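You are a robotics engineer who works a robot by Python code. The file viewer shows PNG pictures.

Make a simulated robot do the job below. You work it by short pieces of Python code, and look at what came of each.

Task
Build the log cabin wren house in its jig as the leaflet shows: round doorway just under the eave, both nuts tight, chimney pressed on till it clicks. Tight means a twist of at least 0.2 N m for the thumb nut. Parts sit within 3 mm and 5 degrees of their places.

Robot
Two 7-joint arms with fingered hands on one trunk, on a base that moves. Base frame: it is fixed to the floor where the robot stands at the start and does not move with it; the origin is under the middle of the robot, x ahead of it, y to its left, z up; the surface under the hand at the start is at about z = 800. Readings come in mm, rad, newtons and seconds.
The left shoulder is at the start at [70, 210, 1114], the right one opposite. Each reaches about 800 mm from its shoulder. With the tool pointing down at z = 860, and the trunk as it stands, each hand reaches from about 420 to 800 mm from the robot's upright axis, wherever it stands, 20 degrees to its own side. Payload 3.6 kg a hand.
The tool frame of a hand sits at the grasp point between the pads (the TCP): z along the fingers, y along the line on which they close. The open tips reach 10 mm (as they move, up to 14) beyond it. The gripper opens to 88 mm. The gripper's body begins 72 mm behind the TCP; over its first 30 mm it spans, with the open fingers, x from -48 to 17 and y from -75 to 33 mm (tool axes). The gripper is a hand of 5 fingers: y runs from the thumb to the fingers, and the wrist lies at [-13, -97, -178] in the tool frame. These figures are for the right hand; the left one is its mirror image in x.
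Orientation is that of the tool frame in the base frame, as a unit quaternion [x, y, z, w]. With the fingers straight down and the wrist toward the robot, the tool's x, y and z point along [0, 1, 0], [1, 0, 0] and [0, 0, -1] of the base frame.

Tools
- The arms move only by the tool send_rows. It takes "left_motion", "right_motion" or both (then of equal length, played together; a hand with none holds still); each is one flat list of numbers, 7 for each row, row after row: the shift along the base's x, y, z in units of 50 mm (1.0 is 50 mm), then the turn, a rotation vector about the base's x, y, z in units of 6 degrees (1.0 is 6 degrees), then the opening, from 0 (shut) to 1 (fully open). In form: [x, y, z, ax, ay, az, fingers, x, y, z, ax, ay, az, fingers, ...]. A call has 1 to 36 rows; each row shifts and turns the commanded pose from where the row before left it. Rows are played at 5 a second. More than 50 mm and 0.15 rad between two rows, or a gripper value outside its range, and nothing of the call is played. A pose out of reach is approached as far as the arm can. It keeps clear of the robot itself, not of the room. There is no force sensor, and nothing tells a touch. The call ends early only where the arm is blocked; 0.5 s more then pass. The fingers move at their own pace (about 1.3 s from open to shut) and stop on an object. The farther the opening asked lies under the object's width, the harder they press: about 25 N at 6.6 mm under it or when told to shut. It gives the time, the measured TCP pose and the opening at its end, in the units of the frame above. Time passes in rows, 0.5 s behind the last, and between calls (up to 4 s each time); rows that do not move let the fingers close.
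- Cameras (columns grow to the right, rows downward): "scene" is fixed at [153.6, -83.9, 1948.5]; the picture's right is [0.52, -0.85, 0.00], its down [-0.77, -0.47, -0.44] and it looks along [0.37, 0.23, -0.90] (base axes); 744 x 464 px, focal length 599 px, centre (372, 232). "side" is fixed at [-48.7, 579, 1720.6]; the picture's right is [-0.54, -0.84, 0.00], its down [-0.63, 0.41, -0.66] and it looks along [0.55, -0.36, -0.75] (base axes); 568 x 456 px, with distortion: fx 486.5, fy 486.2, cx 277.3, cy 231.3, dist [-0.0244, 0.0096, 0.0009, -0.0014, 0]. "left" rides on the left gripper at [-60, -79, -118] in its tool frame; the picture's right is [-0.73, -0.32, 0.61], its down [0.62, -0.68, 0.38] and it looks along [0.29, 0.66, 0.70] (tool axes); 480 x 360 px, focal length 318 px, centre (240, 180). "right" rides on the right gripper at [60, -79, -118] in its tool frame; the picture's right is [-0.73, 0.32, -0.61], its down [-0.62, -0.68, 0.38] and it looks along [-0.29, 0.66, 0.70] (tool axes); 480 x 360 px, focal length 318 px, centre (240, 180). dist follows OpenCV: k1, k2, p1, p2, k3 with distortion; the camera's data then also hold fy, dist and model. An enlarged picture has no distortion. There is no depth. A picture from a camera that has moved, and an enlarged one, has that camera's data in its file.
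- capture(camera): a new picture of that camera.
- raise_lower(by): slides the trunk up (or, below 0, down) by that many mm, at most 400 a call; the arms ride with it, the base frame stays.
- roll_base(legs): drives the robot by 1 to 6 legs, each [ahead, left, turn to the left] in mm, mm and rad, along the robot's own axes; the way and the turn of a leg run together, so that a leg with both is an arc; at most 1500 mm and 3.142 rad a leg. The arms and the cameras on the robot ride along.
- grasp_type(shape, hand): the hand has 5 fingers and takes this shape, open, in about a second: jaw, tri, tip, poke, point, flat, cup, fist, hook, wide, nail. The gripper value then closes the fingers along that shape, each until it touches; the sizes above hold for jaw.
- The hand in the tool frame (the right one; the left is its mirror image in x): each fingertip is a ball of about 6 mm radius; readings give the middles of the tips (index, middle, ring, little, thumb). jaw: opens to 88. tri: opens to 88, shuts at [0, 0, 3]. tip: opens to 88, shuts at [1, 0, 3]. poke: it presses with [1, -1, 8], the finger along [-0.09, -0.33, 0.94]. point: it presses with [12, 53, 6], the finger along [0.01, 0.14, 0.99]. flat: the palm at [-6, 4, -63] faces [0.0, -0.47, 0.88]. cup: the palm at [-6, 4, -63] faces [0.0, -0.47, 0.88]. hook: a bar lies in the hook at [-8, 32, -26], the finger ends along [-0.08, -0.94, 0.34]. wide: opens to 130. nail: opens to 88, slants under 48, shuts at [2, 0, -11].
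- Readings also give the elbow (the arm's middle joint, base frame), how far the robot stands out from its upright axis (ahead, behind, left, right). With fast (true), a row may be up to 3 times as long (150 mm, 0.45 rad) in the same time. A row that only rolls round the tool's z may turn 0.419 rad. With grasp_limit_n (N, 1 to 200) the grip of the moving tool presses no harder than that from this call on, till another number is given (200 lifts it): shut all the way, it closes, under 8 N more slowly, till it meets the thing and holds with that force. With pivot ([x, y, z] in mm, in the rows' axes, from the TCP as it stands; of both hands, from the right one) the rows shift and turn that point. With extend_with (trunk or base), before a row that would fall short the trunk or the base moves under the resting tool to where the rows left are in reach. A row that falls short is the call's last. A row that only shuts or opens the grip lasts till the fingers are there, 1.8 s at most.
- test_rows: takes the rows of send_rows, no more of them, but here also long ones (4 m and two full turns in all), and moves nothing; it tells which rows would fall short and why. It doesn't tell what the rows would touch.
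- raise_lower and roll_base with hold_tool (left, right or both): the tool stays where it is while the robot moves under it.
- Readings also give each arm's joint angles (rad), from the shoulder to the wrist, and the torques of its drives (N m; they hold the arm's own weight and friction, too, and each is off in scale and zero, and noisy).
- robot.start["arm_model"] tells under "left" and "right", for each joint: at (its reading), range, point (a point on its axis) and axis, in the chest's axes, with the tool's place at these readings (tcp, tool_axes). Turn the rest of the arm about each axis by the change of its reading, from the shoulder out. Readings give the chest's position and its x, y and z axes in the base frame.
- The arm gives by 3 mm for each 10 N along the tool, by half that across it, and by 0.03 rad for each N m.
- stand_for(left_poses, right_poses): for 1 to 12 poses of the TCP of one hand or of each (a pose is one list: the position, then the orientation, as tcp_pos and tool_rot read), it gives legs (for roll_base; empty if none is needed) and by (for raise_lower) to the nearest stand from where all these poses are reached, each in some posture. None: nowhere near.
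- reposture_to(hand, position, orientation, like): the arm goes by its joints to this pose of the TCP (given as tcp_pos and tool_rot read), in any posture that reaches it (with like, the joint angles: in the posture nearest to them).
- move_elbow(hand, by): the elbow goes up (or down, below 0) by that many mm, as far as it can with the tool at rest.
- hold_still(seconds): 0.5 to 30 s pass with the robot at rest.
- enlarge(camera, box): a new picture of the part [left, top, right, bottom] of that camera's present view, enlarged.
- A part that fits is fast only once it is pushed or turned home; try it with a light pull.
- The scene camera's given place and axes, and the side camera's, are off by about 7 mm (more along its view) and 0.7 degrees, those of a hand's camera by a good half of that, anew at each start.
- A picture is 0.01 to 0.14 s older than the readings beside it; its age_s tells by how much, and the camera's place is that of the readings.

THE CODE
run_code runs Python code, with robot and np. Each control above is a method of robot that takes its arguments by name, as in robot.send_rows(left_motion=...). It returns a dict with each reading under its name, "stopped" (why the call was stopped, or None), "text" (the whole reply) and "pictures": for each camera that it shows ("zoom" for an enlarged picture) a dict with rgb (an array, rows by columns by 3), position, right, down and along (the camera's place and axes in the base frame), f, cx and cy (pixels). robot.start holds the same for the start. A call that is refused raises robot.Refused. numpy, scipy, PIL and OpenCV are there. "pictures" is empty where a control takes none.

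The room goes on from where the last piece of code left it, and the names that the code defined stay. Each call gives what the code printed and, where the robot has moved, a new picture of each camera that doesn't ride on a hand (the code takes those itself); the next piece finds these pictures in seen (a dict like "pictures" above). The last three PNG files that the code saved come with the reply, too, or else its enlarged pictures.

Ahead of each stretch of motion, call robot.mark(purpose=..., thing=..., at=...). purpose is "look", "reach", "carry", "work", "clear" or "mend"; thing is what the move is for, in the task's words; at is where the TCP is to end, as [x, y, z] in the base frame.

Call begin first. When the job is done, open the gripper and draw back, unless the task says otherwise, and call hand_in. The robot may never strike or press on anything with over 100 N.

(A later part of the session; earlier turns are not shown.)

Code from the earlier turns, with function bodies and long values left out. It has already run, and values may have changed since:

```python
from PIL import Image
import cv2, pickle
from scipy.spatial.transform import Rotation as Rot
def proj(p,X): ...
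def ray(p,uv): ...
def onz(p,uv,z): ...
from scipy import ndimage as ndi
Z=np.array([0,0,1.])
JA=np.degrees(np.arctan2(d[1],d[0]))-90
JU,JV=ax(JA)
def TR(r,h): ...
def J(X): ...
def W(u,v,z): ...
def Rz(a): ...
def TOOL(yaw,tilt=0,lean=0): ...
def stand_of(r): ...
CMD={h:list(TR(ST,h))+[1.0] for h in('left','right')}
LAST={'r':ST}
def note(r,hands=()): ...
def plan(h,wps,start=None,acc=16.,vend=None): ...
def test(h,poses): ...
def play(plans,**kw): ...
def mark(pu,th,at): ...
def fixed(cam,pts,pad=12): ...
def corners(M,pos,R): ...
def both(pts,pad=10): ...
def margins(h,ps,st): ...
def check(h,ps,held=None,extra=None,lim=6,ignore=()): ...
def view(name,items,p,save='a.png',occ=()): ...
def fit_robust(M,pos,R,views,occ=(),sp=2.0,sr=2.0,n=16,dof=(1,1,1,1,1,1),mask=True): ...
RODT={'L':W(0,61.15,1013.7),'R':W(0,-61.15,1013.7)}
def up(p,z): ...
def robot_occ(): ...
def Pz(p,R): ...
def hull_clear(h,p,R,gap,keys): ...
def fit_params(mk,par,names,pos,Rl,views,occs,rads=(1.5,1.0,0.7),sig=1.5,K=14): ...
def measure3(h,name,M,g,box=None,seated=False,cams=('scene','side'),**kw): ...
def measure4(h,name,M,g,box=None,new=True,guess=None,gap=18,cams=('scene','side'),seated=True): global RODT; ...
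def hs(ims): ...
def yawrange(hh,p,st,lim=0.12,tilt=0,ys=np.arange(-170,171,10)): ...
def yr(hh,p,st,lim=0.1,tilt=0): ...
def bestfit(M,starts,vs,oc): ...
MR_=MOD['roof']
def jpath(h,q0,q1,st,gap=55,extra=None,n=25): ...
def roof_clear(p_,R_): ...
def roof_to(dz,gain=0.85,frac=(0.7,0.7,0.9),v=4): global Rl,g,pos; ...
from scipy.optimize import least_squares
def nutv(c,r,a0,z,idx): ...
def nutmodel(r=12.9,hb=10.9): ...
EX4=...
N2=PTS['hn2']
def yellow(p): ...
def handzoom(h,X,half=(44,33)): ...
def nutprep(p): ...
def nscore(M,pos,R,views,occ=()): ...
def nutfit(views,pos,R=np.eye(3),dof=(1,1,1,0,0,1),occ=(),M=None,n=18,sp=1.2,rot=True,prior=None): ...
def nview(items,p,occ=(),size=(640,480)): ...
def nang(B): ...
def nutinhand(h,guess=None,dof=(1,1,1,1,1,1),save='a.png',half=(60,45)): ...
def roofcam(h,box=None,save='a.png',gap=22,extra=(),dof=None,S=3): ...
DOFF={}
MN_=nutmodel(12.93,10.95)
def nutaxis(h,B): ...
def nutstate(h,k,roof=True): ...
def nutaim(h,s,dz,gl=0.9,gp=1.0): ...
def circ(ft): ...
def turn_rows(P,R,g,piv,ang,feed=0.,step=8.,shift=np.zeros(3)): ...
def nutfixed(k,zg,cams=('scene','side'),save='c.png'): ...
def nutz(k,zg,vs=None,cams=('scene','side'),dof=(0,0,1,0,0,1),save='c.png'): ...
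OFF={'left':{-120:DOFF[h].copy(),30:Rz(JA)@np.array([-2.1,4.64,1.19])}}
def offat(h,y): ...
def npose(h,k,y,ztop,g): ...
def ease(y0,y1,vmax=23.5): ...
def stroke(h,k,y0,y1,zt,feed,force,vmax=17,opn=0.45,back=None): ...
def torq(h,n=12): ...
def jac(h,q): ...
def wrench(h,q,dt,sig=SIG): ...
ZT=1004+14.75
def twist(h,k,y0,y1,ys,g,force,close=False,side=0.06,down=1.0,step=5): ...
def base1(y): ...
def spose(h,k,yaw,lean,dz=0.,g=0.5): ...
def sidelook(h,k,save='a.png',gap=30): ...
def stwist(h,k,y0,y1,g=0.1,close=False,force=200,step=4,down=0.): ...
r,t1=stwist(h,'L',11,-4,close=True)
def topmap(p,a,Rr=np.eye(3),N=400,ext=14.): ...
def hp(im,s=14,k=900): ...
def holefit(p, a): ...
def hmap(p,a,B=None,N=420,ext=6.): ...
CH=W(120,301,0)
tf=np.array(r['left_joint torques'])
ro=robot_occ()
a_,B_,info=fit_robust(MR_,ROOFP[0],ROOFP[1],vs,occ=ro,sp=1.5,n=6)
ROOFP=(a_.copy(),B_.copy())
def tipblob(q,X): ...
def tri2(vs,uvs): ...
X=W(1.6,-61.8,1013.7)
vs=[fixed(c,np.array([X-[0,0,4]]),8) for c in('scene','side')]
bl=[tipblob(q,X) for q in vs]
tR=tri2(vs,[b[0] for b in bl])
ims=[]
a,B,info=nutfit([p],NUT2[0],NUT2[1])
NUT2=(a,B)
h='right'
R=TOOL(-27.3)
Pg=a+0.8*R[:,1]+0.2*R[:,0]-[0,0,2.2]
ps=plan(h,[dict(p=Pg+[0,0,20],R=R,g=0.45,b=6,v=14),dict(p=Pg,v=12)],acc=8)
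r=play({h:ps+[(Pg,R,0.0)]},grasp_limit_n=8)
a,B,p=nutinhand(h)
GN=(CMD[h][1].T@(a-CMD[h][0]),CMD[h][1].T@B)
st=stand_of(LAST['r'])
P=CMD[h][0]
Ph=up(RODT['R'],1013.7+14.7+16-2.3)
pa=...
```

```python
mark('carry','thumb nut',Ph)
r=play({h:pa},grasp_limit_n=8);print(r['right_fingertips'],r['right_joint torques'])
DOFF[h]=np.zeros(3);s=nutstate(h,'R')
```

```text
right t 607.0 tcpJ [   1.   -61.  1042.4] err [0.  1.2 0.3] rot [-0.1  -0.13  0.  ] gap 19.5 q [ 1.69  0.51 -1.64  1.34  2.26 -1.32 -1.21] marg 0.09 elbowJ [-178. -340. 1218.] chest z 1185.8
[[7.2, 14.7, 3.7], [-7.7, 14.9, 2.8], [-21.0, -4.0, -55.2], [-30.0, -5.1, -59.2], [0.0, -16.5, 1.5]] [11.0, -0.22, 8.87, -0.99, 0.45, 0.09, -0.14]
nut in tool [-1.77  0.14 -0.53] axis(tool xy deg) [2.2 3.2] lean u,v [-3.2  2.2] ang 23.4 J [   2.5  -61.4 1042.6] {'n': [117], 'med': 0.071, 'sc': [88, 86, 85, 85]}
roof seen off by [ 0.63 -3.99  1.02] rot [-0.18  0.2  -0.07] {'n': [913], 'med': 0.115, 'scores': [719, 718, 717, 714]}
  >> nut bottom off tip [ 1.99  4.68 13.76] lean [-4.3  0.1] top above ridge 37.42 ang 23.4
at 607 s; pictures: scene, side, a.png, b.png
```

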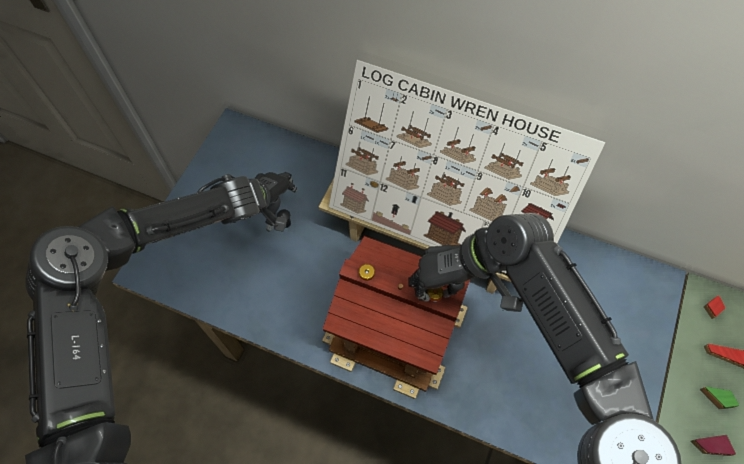

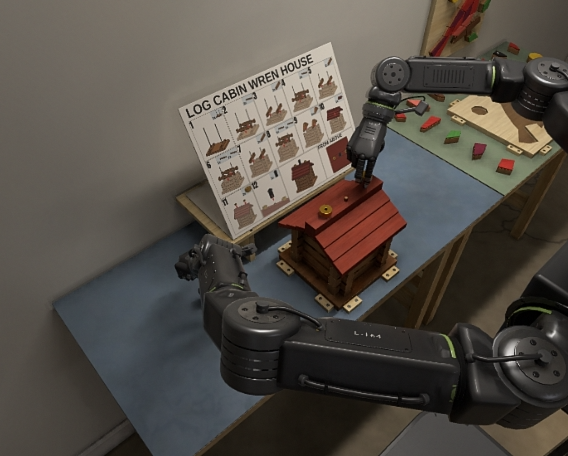

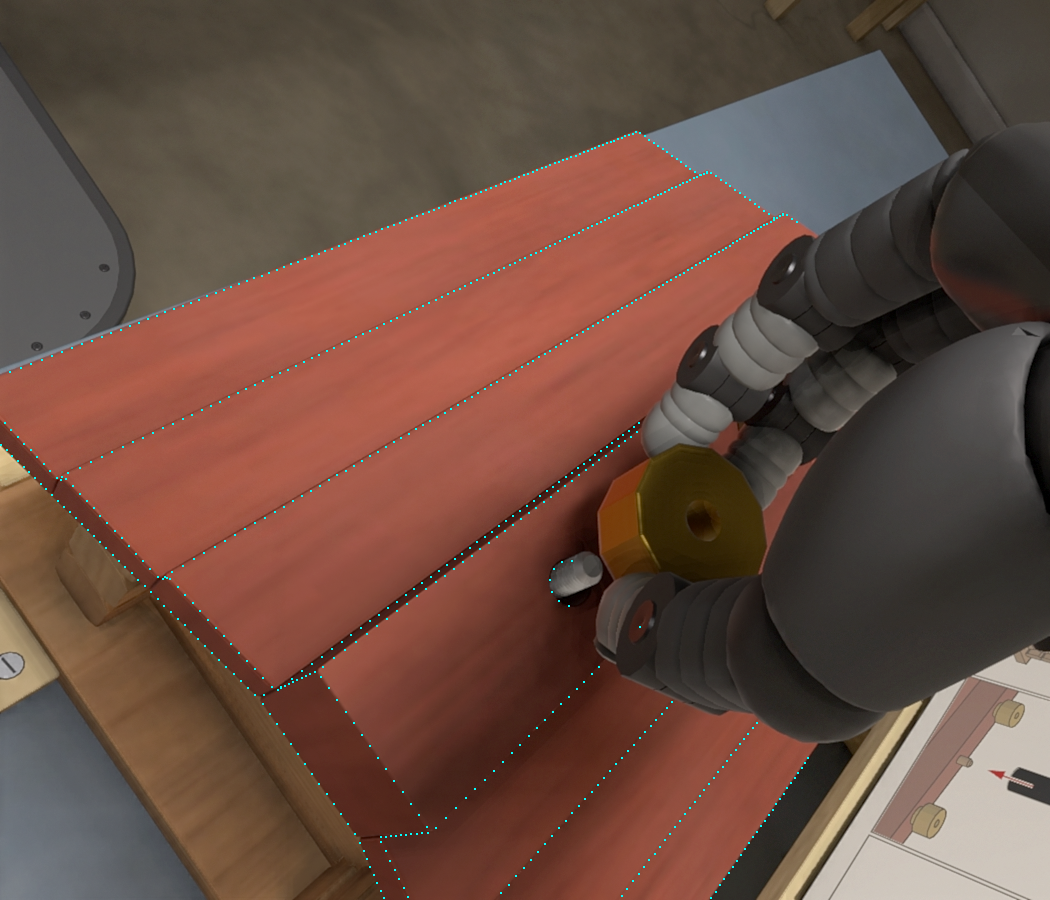

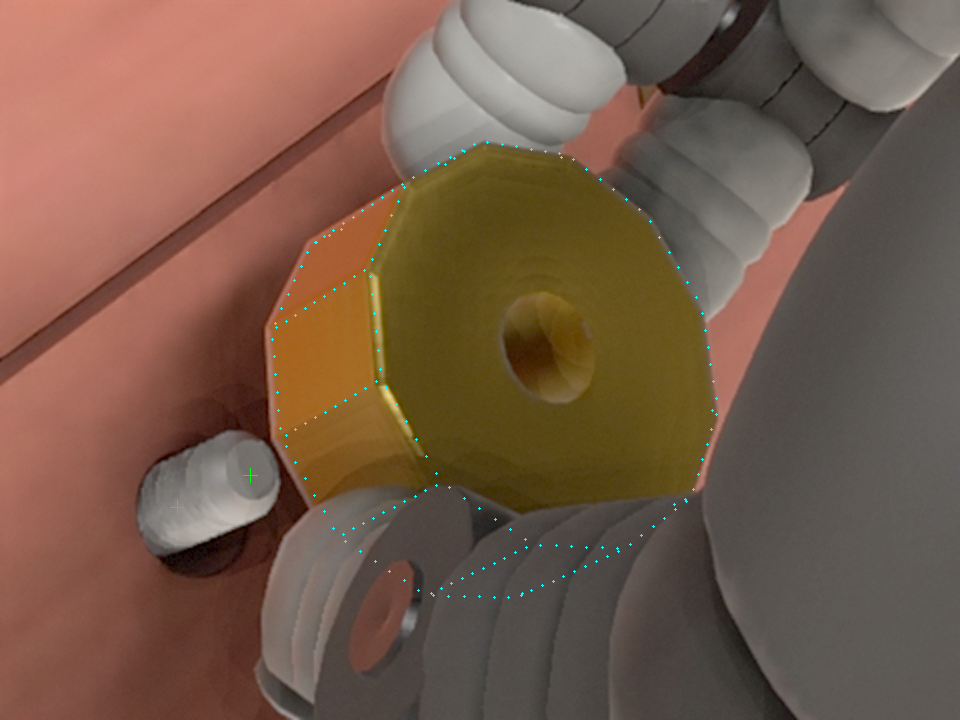

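```python
P,R=CMD[h][:2];p=s['p'];a0,B0_=P+R@GN[0],R@GN[1]
old=np.array([(483,138),(568,152),(647,213),(697,305),(708,408),(403,179),(367,268),(372,382),(305,228),(260,315),(262,428)])/2.
new=np.array([(485,141),(572,154),(650,213),(703,307),(717,410),(404,183),(373,274),(381,384),(306,241),(265,328),(274,440)])/2.
uv=proj(p,a0+MN_['V']@B0_.T);idx=[np.linalg.norm(uv-o_,axis=1).argmin() for o_ in old];print(idx,((uv[idx]-old)*2).round(0).tolist())
tg=uv[idx]+new-old
f=lambda x:np.r_[(proj(p,a0+x[:3]+MN_['V'][idx]@(Rot.from_rotvec(x[3:]).as_matrix()@B0_).T)-tg).ravel(),x[:3]*0.7]
x=least_squares(f,np.zeros(6)).x;print((R.T@x[:3]).round(2),np.degrees(R.T@x[3:]).round(1),np.abs(f(x)).max())
a=a0+x[:3];B=Rot.from_rotvec(x[3:]).as_matrix()@B0_;ax=Rot.from_rotvec(x[3:]).as_matrix()@Z
print('in tool',(R.T@(a-P)).round(2),'lean',np.degrees(Rz(JA).T@ax).round(1),'bottom off tip',(Rz(JA).T@(a-14.5*ax-s['tip'])).round(2))
Image.fromarray(nview([(MN_,a,B)],p,size=(960,720))).save('b.png')
```

```text
[np.int64(0), np.int64(11), np.int64(10), np.int64(9), np.int64(8), np.int64(1), np.int64(2), np.int64(3), np.int64(13), np.int64(14), np.int64(15)] [[-6.0, -2.0], [-4.0, 1.0], [-6.0, 4.0], [-5.0, 8.0], [-4.0, 11.0], [-1.0, -4.0], [-7.0, -4.0], [-6.0, -2.0], [-7.0, 4.0], [-5.0, 3.0], [-3.0, 1.0]]
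[-0.11 -0.37 -0.89] [ 2.1 -1.3 -0.5] 1.4392316311362947
in tool [-0.38 -2.26 -3.24] lean [-2.   1.5 57.2] bottom off tip [ 1.12  1.64 15.94]
at 607 s; pictures: b.png
```

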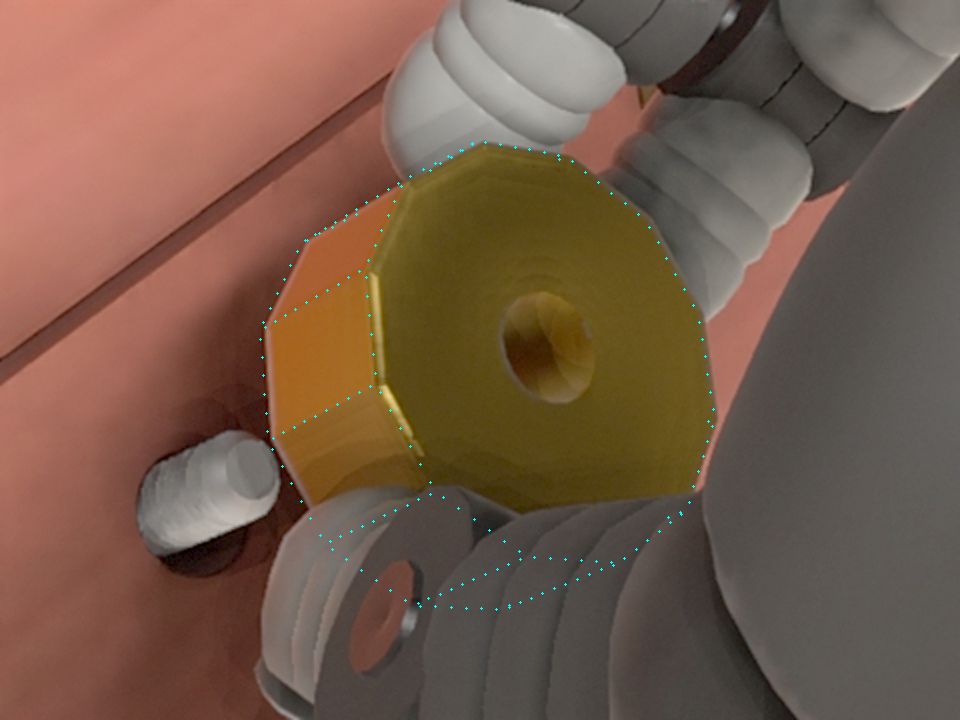

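```python
def vfit(pts):
    f=lambda x:(proj(p,a0+x[:3]+MN_['V'][idx]@(Rot.from_rotvec(x[3:]).as_matrix()@B0_).T)-pts).ravel()
    x=least_squares(f,np.zeros(6)).x;return a0+x[:3],Rot.from_rotvec(x[3:]).as_matrix()@B0_,np.abs(f(x)).max()
ao,Bo,e1=vfit(old);an,Bn,e2=vfit(new);C=p['position']
print('dist table fit',np.linalg.norm(a0-C).round(2),'old',np.linalg.norm(ao-C).round(2),'new',np.linalg.norm(an-C).round(2),e1,e2)
a=C+(an-C)/np.linalg.norm(an-C)*(np.linalg.norm(a0-C)+0.6*(np.linalg.norm(an-C)-np.linalg.norm(ao-C)));ax=Bn@Bo.T@Z
print('in tool',(R.T@(a-P)).round(2),'lean',np.degrees(Rz(JA).T@ax).round(1),'bottom off tip',(Rz(JA).T@(a-14.5*ax-s['tip'])).round(2),circ(LAST['r']['right_fingertips']))
q=[fixed(c,np.array([RODT['R']+[0,0,18]]),18) for c in('scene','side')]
Xr=a-(s['tip']-RODT['R'])
Image.fromarray(np.hstack([nview([(MN_,Xr,Bn)],q_,size=(640,int(640*q_['rgb'].shape[0]/q_['rgb'].shape[1])))[:398] for q_ in q])).save('a.png')
```

```text
dist table fit 151.35 old 152.7 new 151.76 2.2032040186255983 2.3331179848793226
in tool [-0.6  -1.97 -3.2 ] lean [-2.1  1.5 57.2] bottom off tip [ 1.25  1.98 15.9 ] [-0.448  0.034]
at 607 s; pictures: a.png
```

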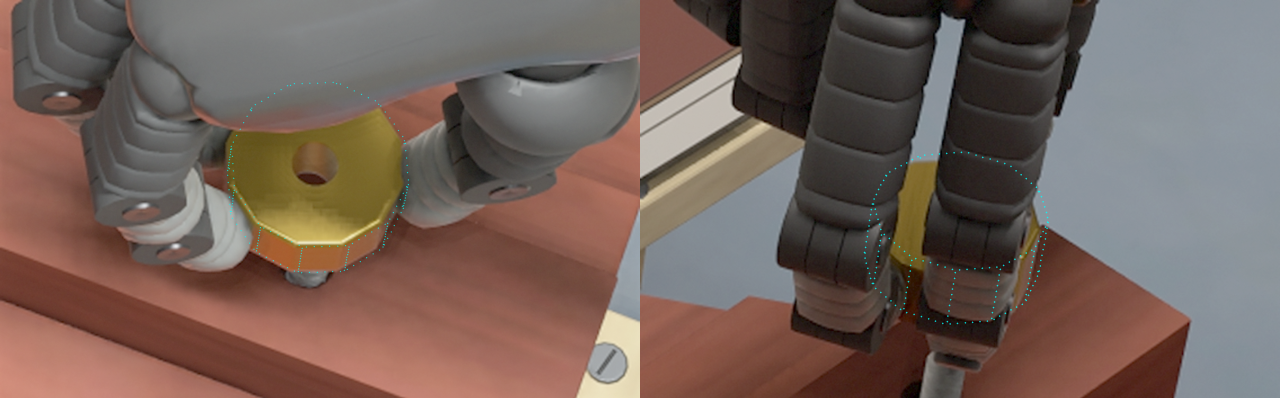

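```python
D0={'right':151.65}
a=C+(a-C)/np.linalg.norm(a-C)*D0[h];s.update(a=a,ax=ax,bot=a-14.5*ax);AXT=R.T@ax;print((Rz(JA).T@(s['bot']-s['tip'])).round(2))
Pn,Rn=nutaim(h,s,3.0,gp=0.9);ps=plan(h,[dict(p=Pn,R=Rn,v=8)],acc=5);print(test(h,ps))
mark('carry','thumb nut',Pn);r=play({h:ps},grasp_limit_n=8);TF=np.array(r['right_joint torques']);print(TF)
def nutstate2(h,k):
    s=nutstate(h,k);C=s['p']['position'];a=C+(s['a']-C)/np.linalg.norm(s['a']-C)*D0[h];ax=CMD[h][1]@AXT
    s.update(a=a,ax=ax,bot=a-14.5*ax);print('  >>> at fixed depth: bottom off tip',(Rz(JA).T@(s['bot']-s['tip'])).round(2),'top above ridge %.2f'%((a-s['tip'])[2]+9.7))
    Xr=a-(s['tip']-RODT[k]);q=[fixed(c,np.array([Xr-[0,0,7]]),18) for c in('scene','side')]
    Image.fromarray(np.hstack([nview([(MN_,Xr,s['B'])],q_,size=(640,int(640*q_['rgb'].shape[0]/q_['rgb'].shape[1])))[:398] for q_ in q])).save('c.png');return s
s=nutstate2(h,'R')
```

```text
[ 1.38  2.53 15.24]
every row is in reach
right t 608.2 tcpJ [   0.9  -64.2 1031.5] err [0.7 0.5 1.6] rot [ 0.08 -0.2   0.01] gap 19.5 q [ 1.65  0.52 -1.63  1.31  2.28 -1.33 -1.23] marg 0.09 elbowJ [-176. -343. 1206.] chest z 1185.8
[10.53 -0.22  8.85 -0.96  0.42  0.14 -0.14]
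nut in tool [-4.6   4.5   5.23] axis(tool xy deg) [3.5 1.2] lean u,v [-1.7 -1.4] ang 21.1 J [   2.5  -58.7 1024.8] {'n': [116], 'med': 0.06, 'sc': [78, 77, 76, 76]}
roof seen off by [ 1.5  -3.98 -0.58] rot [-0.14  0.21 -0.11] {'n': [880], 'med': 0.121, 'scores': [698, 687, 683, 677]}
  >> nut bottom off tip [ 0.8   8.23 -2.47] lean [-2.7 -3.4] top above ridge 21.20 ang 21.1
  >>> at fixed depth: bottom off tip [-1.1   0.56  4.85] top above ridge 29.05
at 608 s; pictures: scene, side, a.png, b.png, c.png
```

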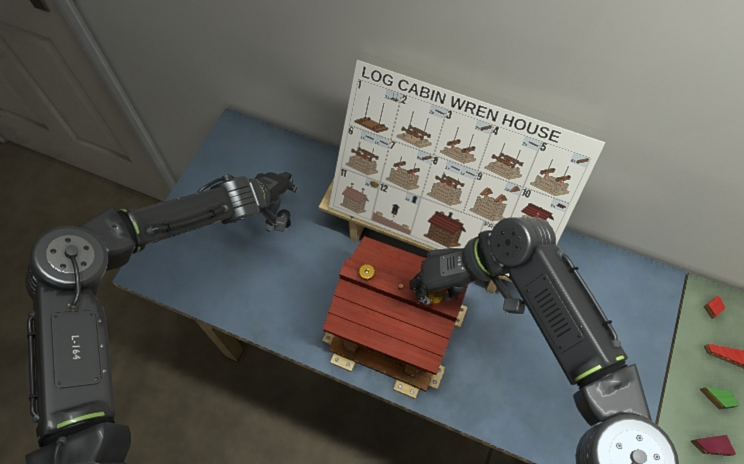

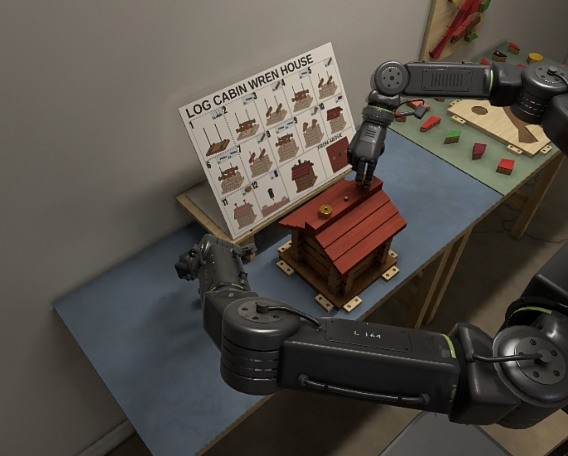

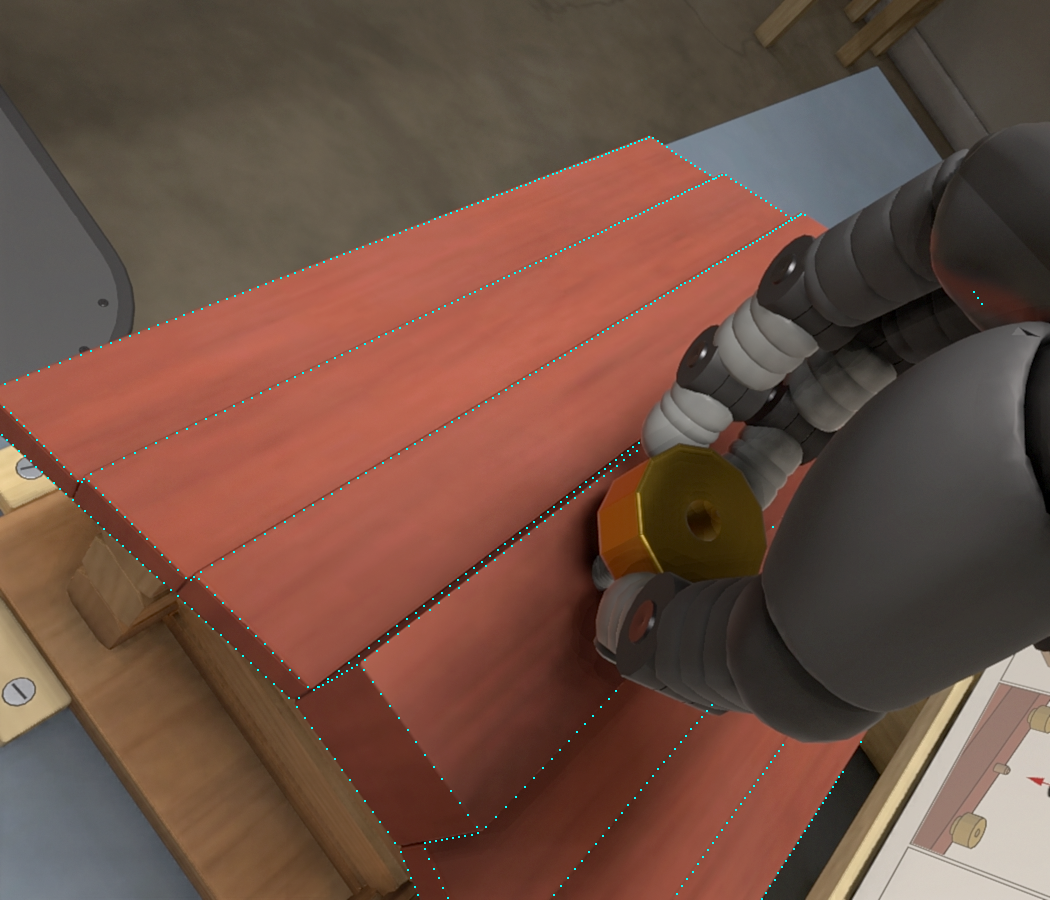

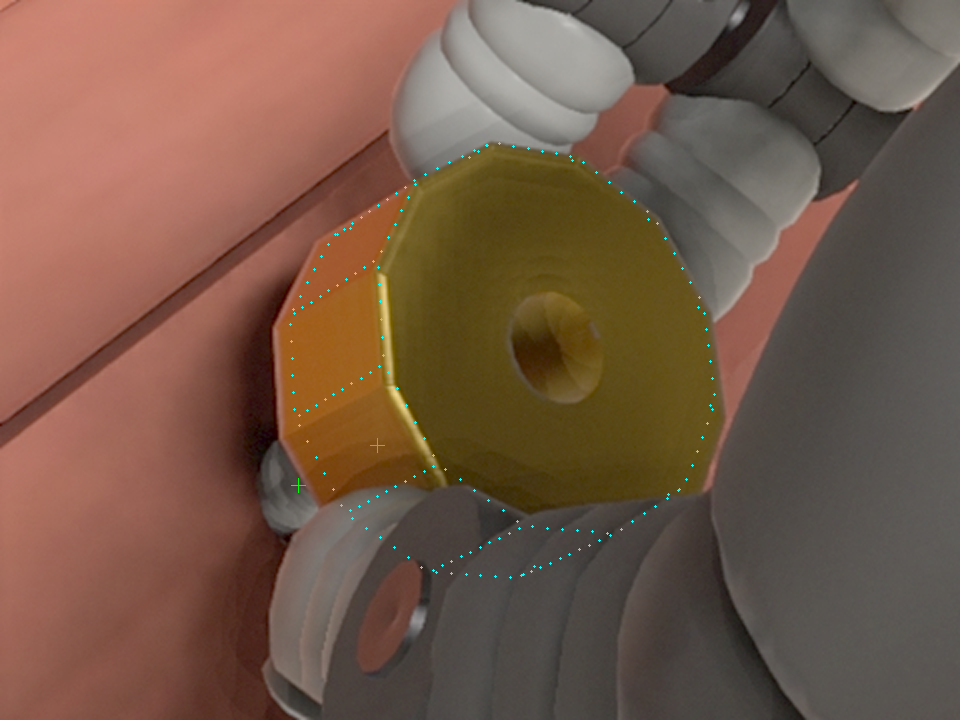

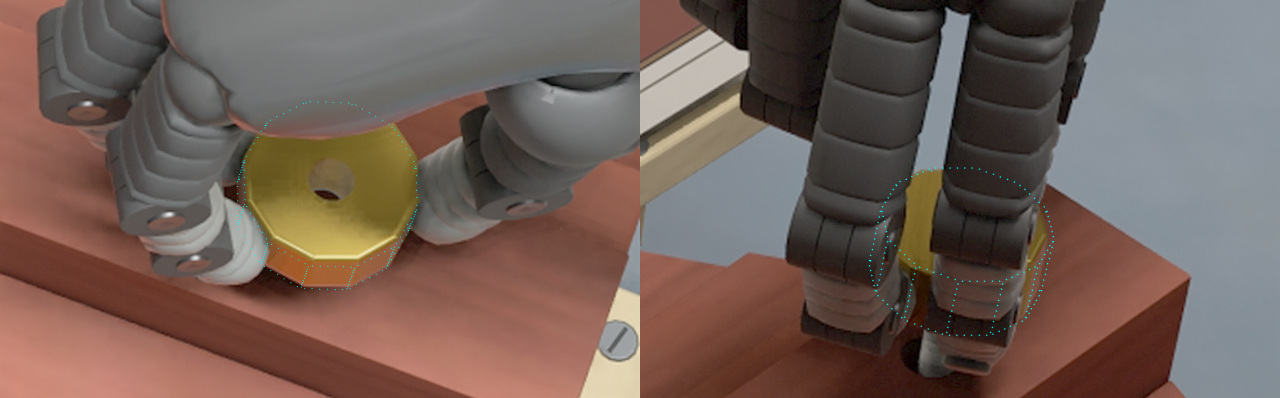

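```python
NT=np.array([-0.92,-1.52,-2.55]);BT=R.T@Bn
def nutstate3(h,k):
    P,R=CMD[h][:2];a=P+R@NT;B=R@BT;ax=R@AXT
    p=handzoom(h,a-[0,0,5],(60,45));T,Rr,pp=roofcam(h,extra=[(MN_,a,B)],save=None);tip=T(RODT[k]);bot=a-14.5*ax
    print('  >> bottom off tip',(Rz(JA).T@(bot-tip)).round(2),'top above ridge %.2f'%((a-tip)[2]+9.7),'lean',np.degrees(Rz(JA).T@Rr.T@ax)[:2].round(1))
    Image.fromarray(nview([(MN_,a,B)],p,size=(960,720))).save('b.png')
    Xr=a-(tip-RODT[k]);q=[fixed(c,np.array([Xr-[0,0,7]]),18) for c in('scene','side')]
    Image.fromarray(np.hstack([nview([(MN_,Xr,B)],q_,size=(640,int(640*q_['rgb'].shape[0]/q_['rgb'].shape[1])))[:398] for q_ in q])).save('c.png')
    return dict(a=a,B=B,ax=ax,bot=bot,tip=tip,Rr=Rr,p=p,q=q,Xr=Xr)
s=nutstate3(h,'R')
```

```text
roof seen off by [ 1.5  -3.98 -0.59] rot [-0.13  0.21 -0.11] {'n': [882], 'med': 0.122, 'scores': [699, 698, 697, 693]}
  >> bottom off tip [-0.69  0.24  4.67] top above ridge 28.87 lean [-0.2  0.2]
at 608 s; pictures: b.png, c.png
```

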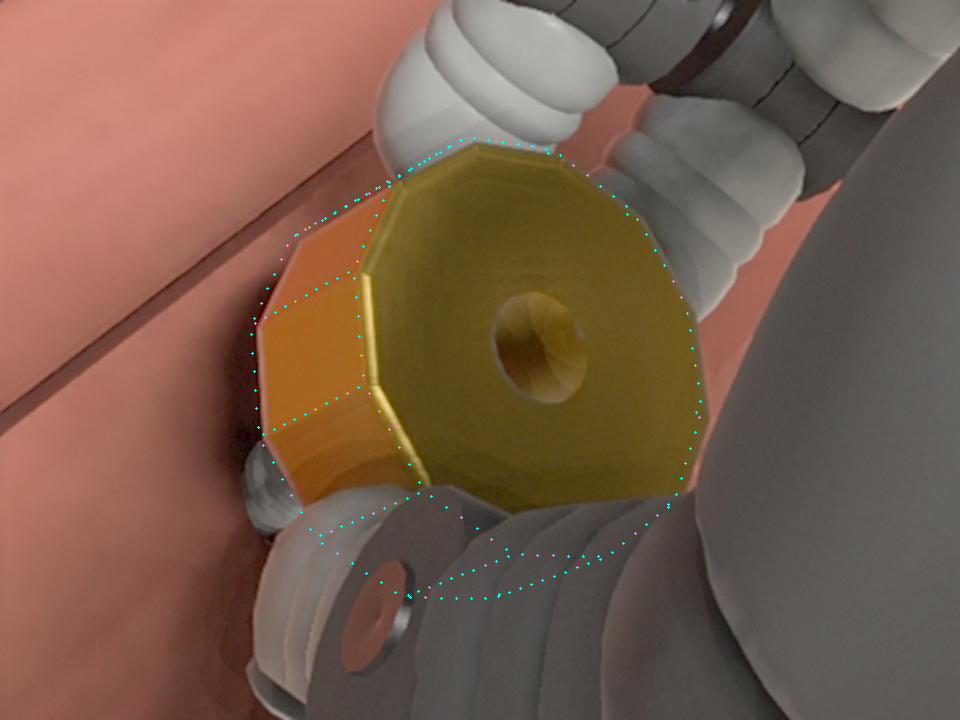

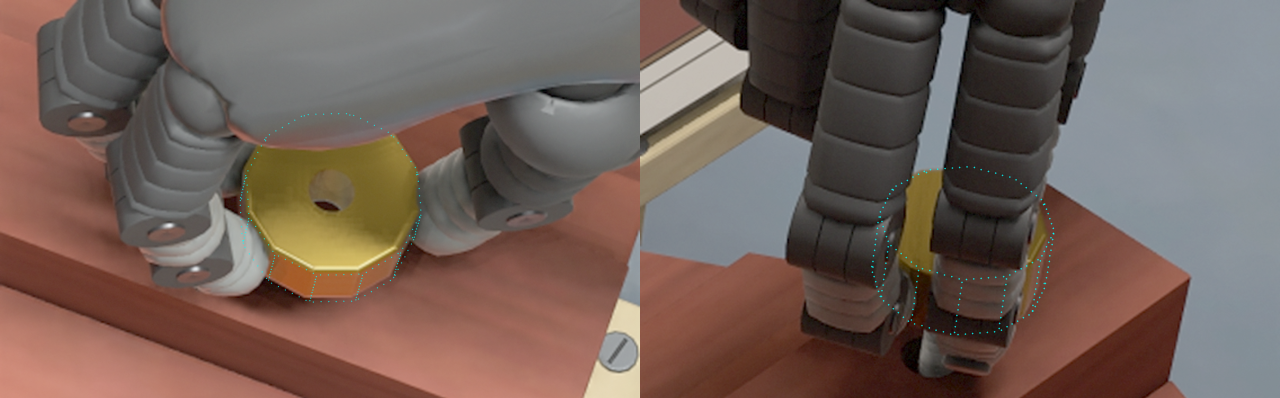

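```python
P,R=CMD[h][:2];Pn=P-[0,0,7.5]+0.35*JU-0.3*JV
mark('carry','thumb nut',Pn);r=play({h:plan(h,[dict(p=P-[0,0,2.5]+0.35*JU-0.3*JV,v=3,b=1),dict(p=Pn,v=3)],acc=3)},grasp_limit_n=8)
t=np.array(r['right_joint torques']);print(wrench(h,r['right_joint angles'],t-TF));s=nutstate3(h,'R')
```

```text
right t 609.3 tcpJ [  -0.3  -63.6 1023.4] err [-0.9  1.4  1. ] rot [ 0.09 -0.32  0.01] gap 19.5 q [ 1.63  0.52 -1.63  1.32  2.27 -1.32 -1.24] marg 0.10 elbowJ [-175. -341. 1202.] chest z 1185.8
(array([-0.51,  1.21, -0.06,  0.02, -0.03,  0.05]), array([0.65, 0.51, 0.57, 0.07, 0.08, 0.06]), array([ 0.17,  0.31, -0.04,  0.61, -0.07,  0.08,  0.  ]))
roof seen off by [ 1.57 -3.68  0.01] rot [-0.21  0.22 -0.  ] {'n': [880], 'med': 0.113, 'scores': [697, 696, 696, 694]}
  >> bottom off tip [-0.53 -0.37 -3.51] top above ridge 20.69 lean [-0.3  0.1]
at 609 s; pictures: scene, side, b.png, c.png
```

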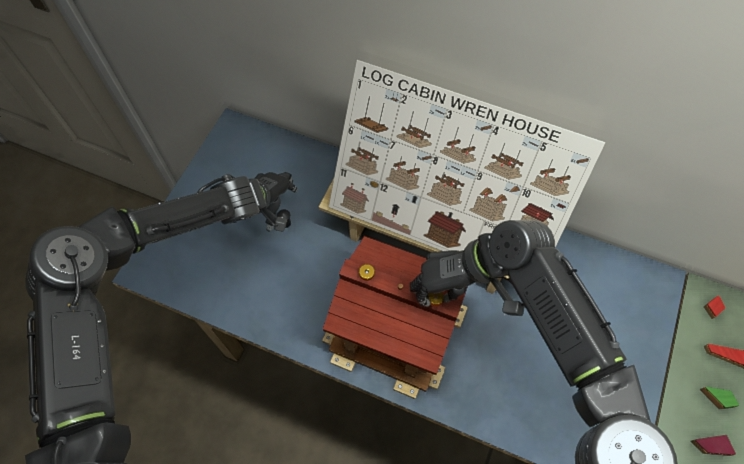

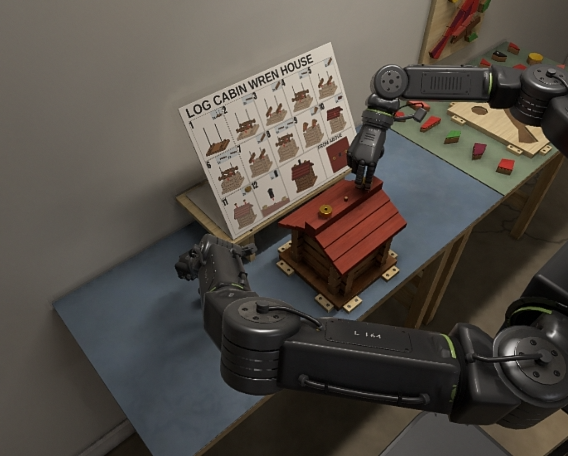

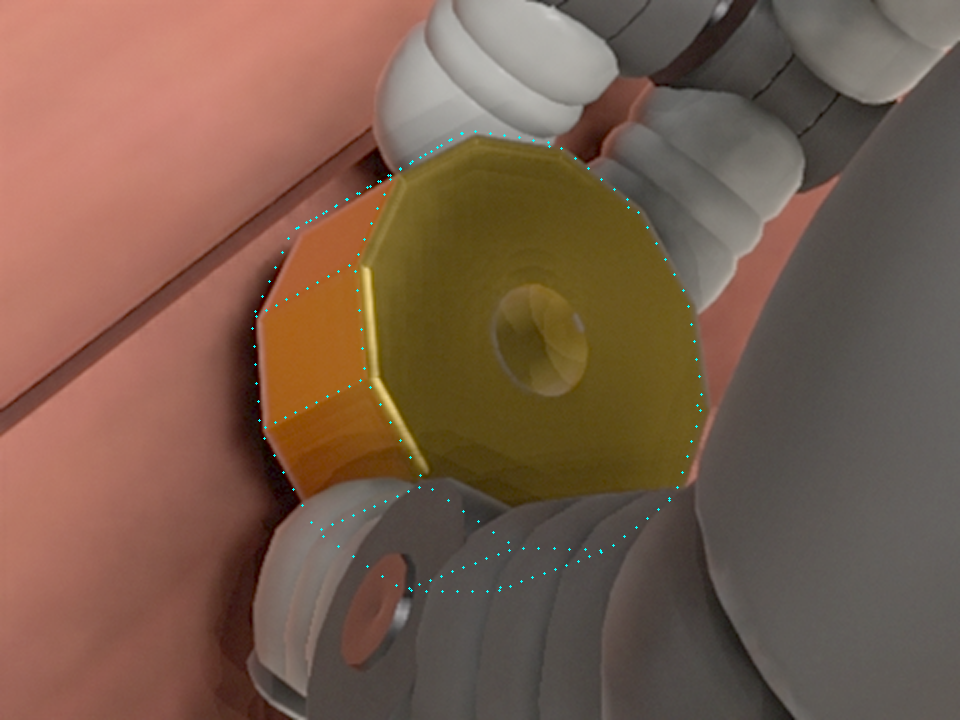

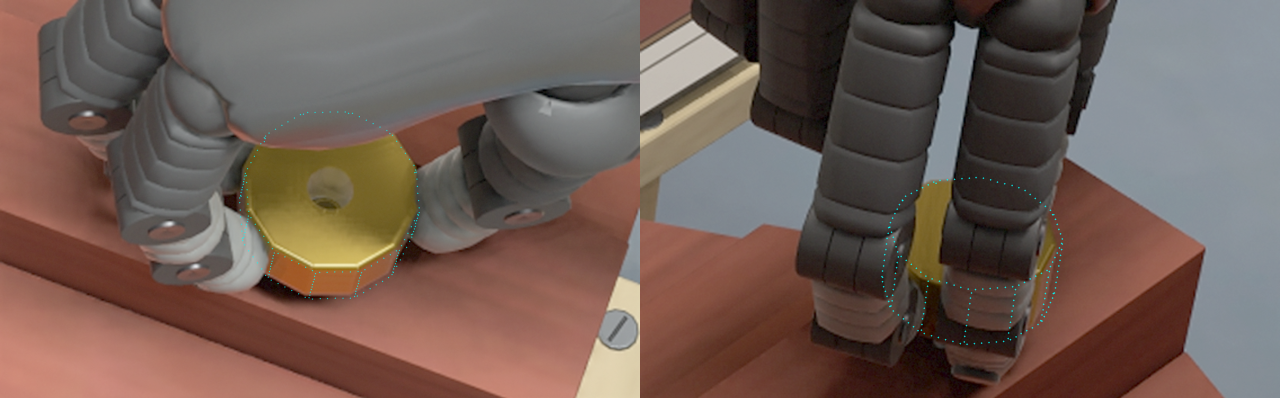

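```python
TF=t.copy();OFF['right']={112:DOFF[h].copy()}
P,R=CMD[h][:2];Pn=P-[0,0,4.8]+0.2*JU+0.2*JV
mark('carry','thumb nut',Pn);r=play({h:plan(h,[dict(p=Pn,v=2.5)],acc=3)},grasp_limit_n=8)
t=np.array(r['right_joint torques']);print(t-TF,wrench(h,r['right_joint angles'],t-TF),r['right_fingertips']);s=nutstate3(h,'R')
```

```text
right t 610.0 tcpJ [   0.2  -64.2 1021.4] err [-0.5  0.6  3.8] rot [ 0.19 -0.19  0.12] gap 20.0 q [ 1.63  0.52 -1.63  1.31  2.27 -1.32 -1.24] marg 0.10 elbowJ [-176. -343. 1202.] chest z 1185.6
[-2.35 -1.28 -2.93 -0.95 -0.7  -0.17 -0.08] (array([-1.19, -0.07,  6.72,  0.05,  0.07, -0.05]), array([0.65, 0.51, 0.57, 0.07, 0.08, 0.06]), array([ 0.6 , -1.07, -0.62, -0.95,  0.04, -0.14,  0.01])) [[6.7, 13.5, 3.1], [-7.7, 14.9, 2.8], [-21.0, -4.0, -55.2], [-30.0, -5.1, -59.2], [0.0, -16.5, 1.5]]
roof seen off by [ 2.1  -3.05 -2.5 ] rot [-0.09  0.16  0.02] {'n': [870], 'med': 0.112, 'scores': [695, 683, 676, 673]}
  >> bottom off tip [-0.88 -0.78 -5.68] top above ridge 18.52 lean [-0.2  0.2]
at 610 s; pictures: scene, side, b.png, c.png
```

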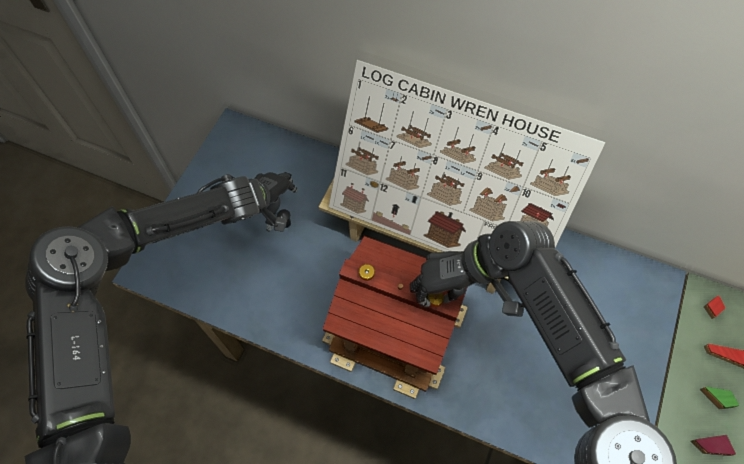

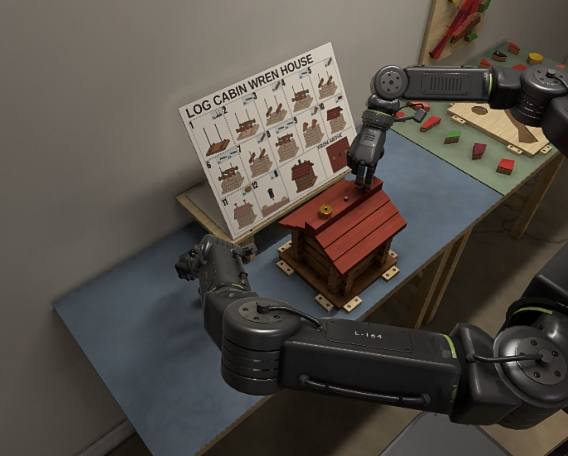

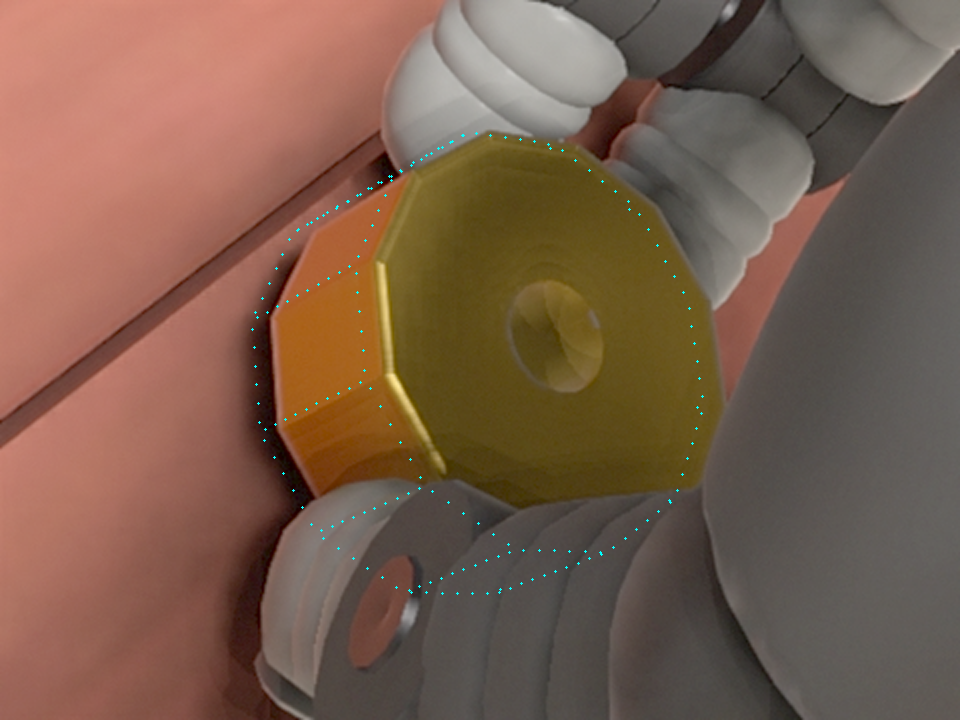

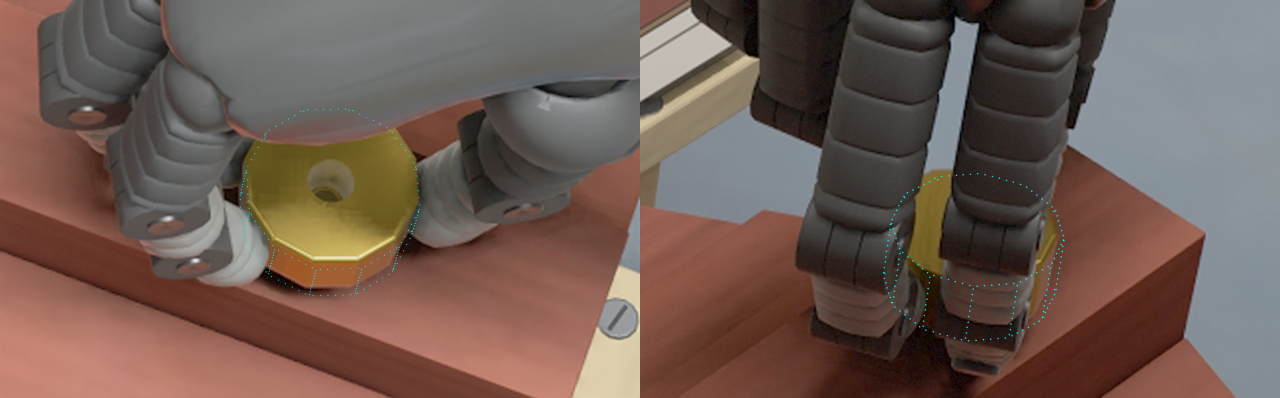

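```python
p_prev=s['p'];P,R=CMD[h][:2];Pn=P-[0,0,2.5]
mark('work','thumb nut',Pn);r=play({h:plan(h,[dict(p=Pn,v=2.5)],acc=3)},grasp_limit_n=8)
t=np.array(r['right_joint torques']);print(t-TF,wrench(h,r['right_joint angles'],t-TF),r['right_fingertips']);s=nutstate3(h,'R')
```

```text
right t 610.5 tcpJ [   0.1  -64.1 1020.9] err [-0.6  0.7  5.8] rot [-0.03 -0.33 -0.1 ] gap 20.2 q [ 1.63  0.52 -1.63  1.31  2.27 -1.32 -1.24] marg 0.10 elbowJ [-176. -338. 1202.] chest z 1185.6
[-3.16 -1.59 -4.33 -0.75 -0.93 -0.11 -0.09] (array([-1.5 ,  0.32,  9.6 ,  0.07,  0.07, -0.03]), array([0.65, 0.51, 0.57, 0.07, 0.08, 0.06]), array([ 1.07, -1.14, -1.09, -0.84,  0.05, -0.11,  0.01])) [[6.7, 13.5, 3.1], [-7.7, 14.9, 2.8], [-21.0, -4.0, -55.2], [-30.0, -5.1, -59.2], [0.0, -16.5, 1.5]]
roof seen off by [ 2.32 -3.23 -4.36] rot [-0.09  0.17  0.03] {'n': [870], 'med': 0.111, 'scores': [697, 691, 678, 677]}
  >> bottom off tip [-1.11 -0.6  -6.31] top above ridge 17.89 lean [-0.2  0.2]
at 611 s; pictures: scene, side, b.png, c.png
```

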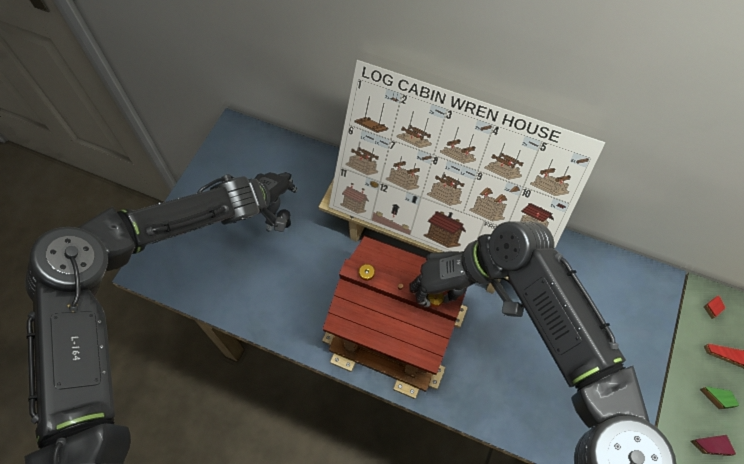

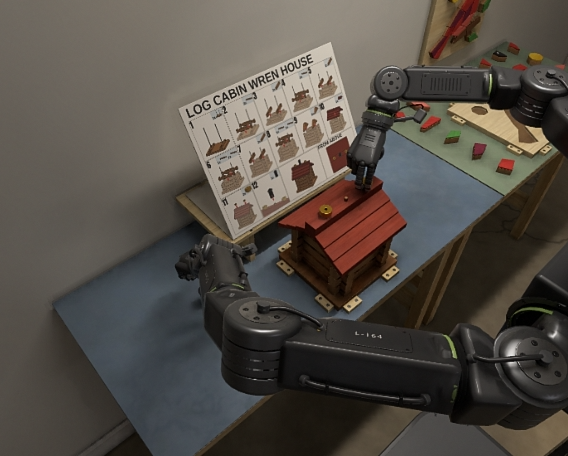

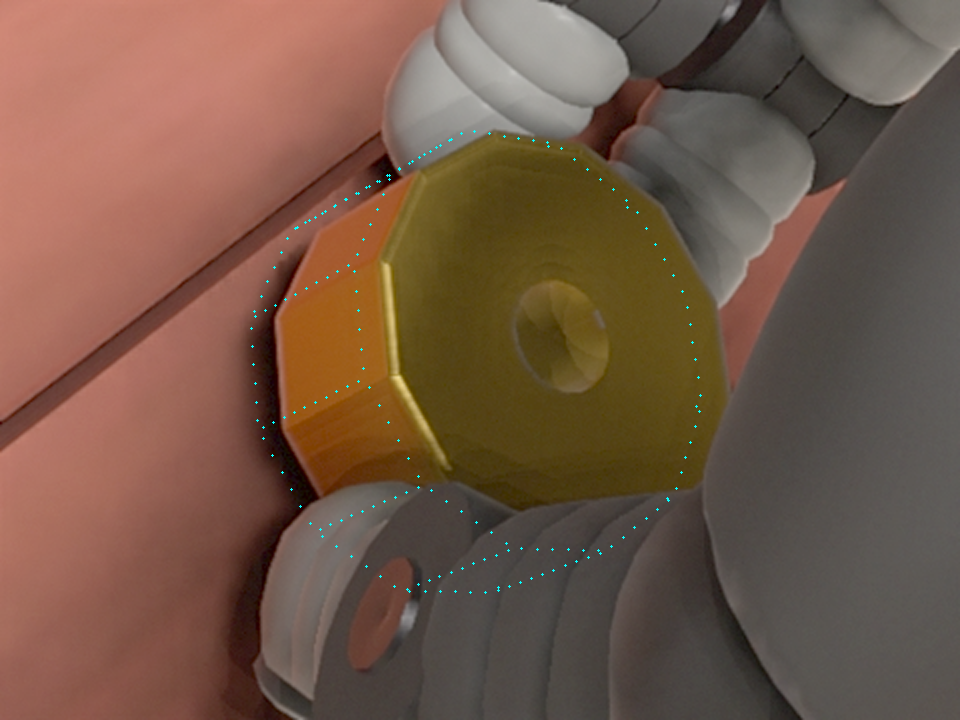

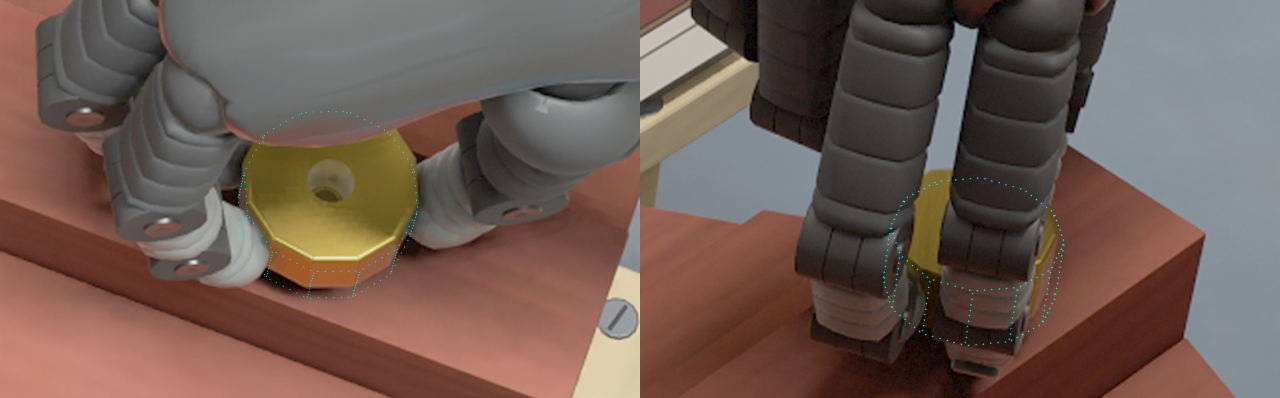

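```python
P,R=CMD[h][:2];PIV=P+R@np.array([-0.2,-0.4,-2.5]);up_=np.array([0,0,2.4])
ps=[(P+up_*0.6,R,0.)]+turn_rows(P+up_,R,0.,PIV,-70,0.2);print(test(h,ps))
mark('work','thumb nut',ps[-1][0]);r=play({h:ps},grasp_limit_n=8);print(r['right_fingertips'],circ(r['right_fingertips']).round(1),r['right_joint torques'])
DOFF[h]=Rz(JA)@np.array([0.5,-3,-1.5]);s=nutstate3(h,'R')
```

```text
every row is in reach
right t 613.1 tcpJ [   1.   -62.8 1021. ] err [-0.3  1.8  3.7] rot [-0.22  0.29  0.38] gap 20.1 q [ 2.03  0.65 -2.12  1.9   1.47 -0.6   0.62] marg 0.45 elbowJ [-215. -378. 1289.] chest z 1187.5
[[6.7, 13.5, 3.1], [-7.5, 15.3, 3.5], [-21.0, -4.0, -55.2], [-30.0, -5.1, -59.2], [-0.3, -17.5, 2.2]] [-2.3 -0.8] [7.85, -2.18, 5.47, -2.71, -0.38, -0.41, -0.13]
roof seen off by [-0.77 -3.76 -1.52] rot [-0.17  0.34 -0.19] {'n': [876], 'med': 0.055, 'scores': [583, 583, 582, 582]}
  >> bottom off tip [ 0.68 -0.56 -7.04] top above ridge 17.16 lean [-0.1 -0. ]
at 613 s; pictures: scene, side, b.png, c.png
```

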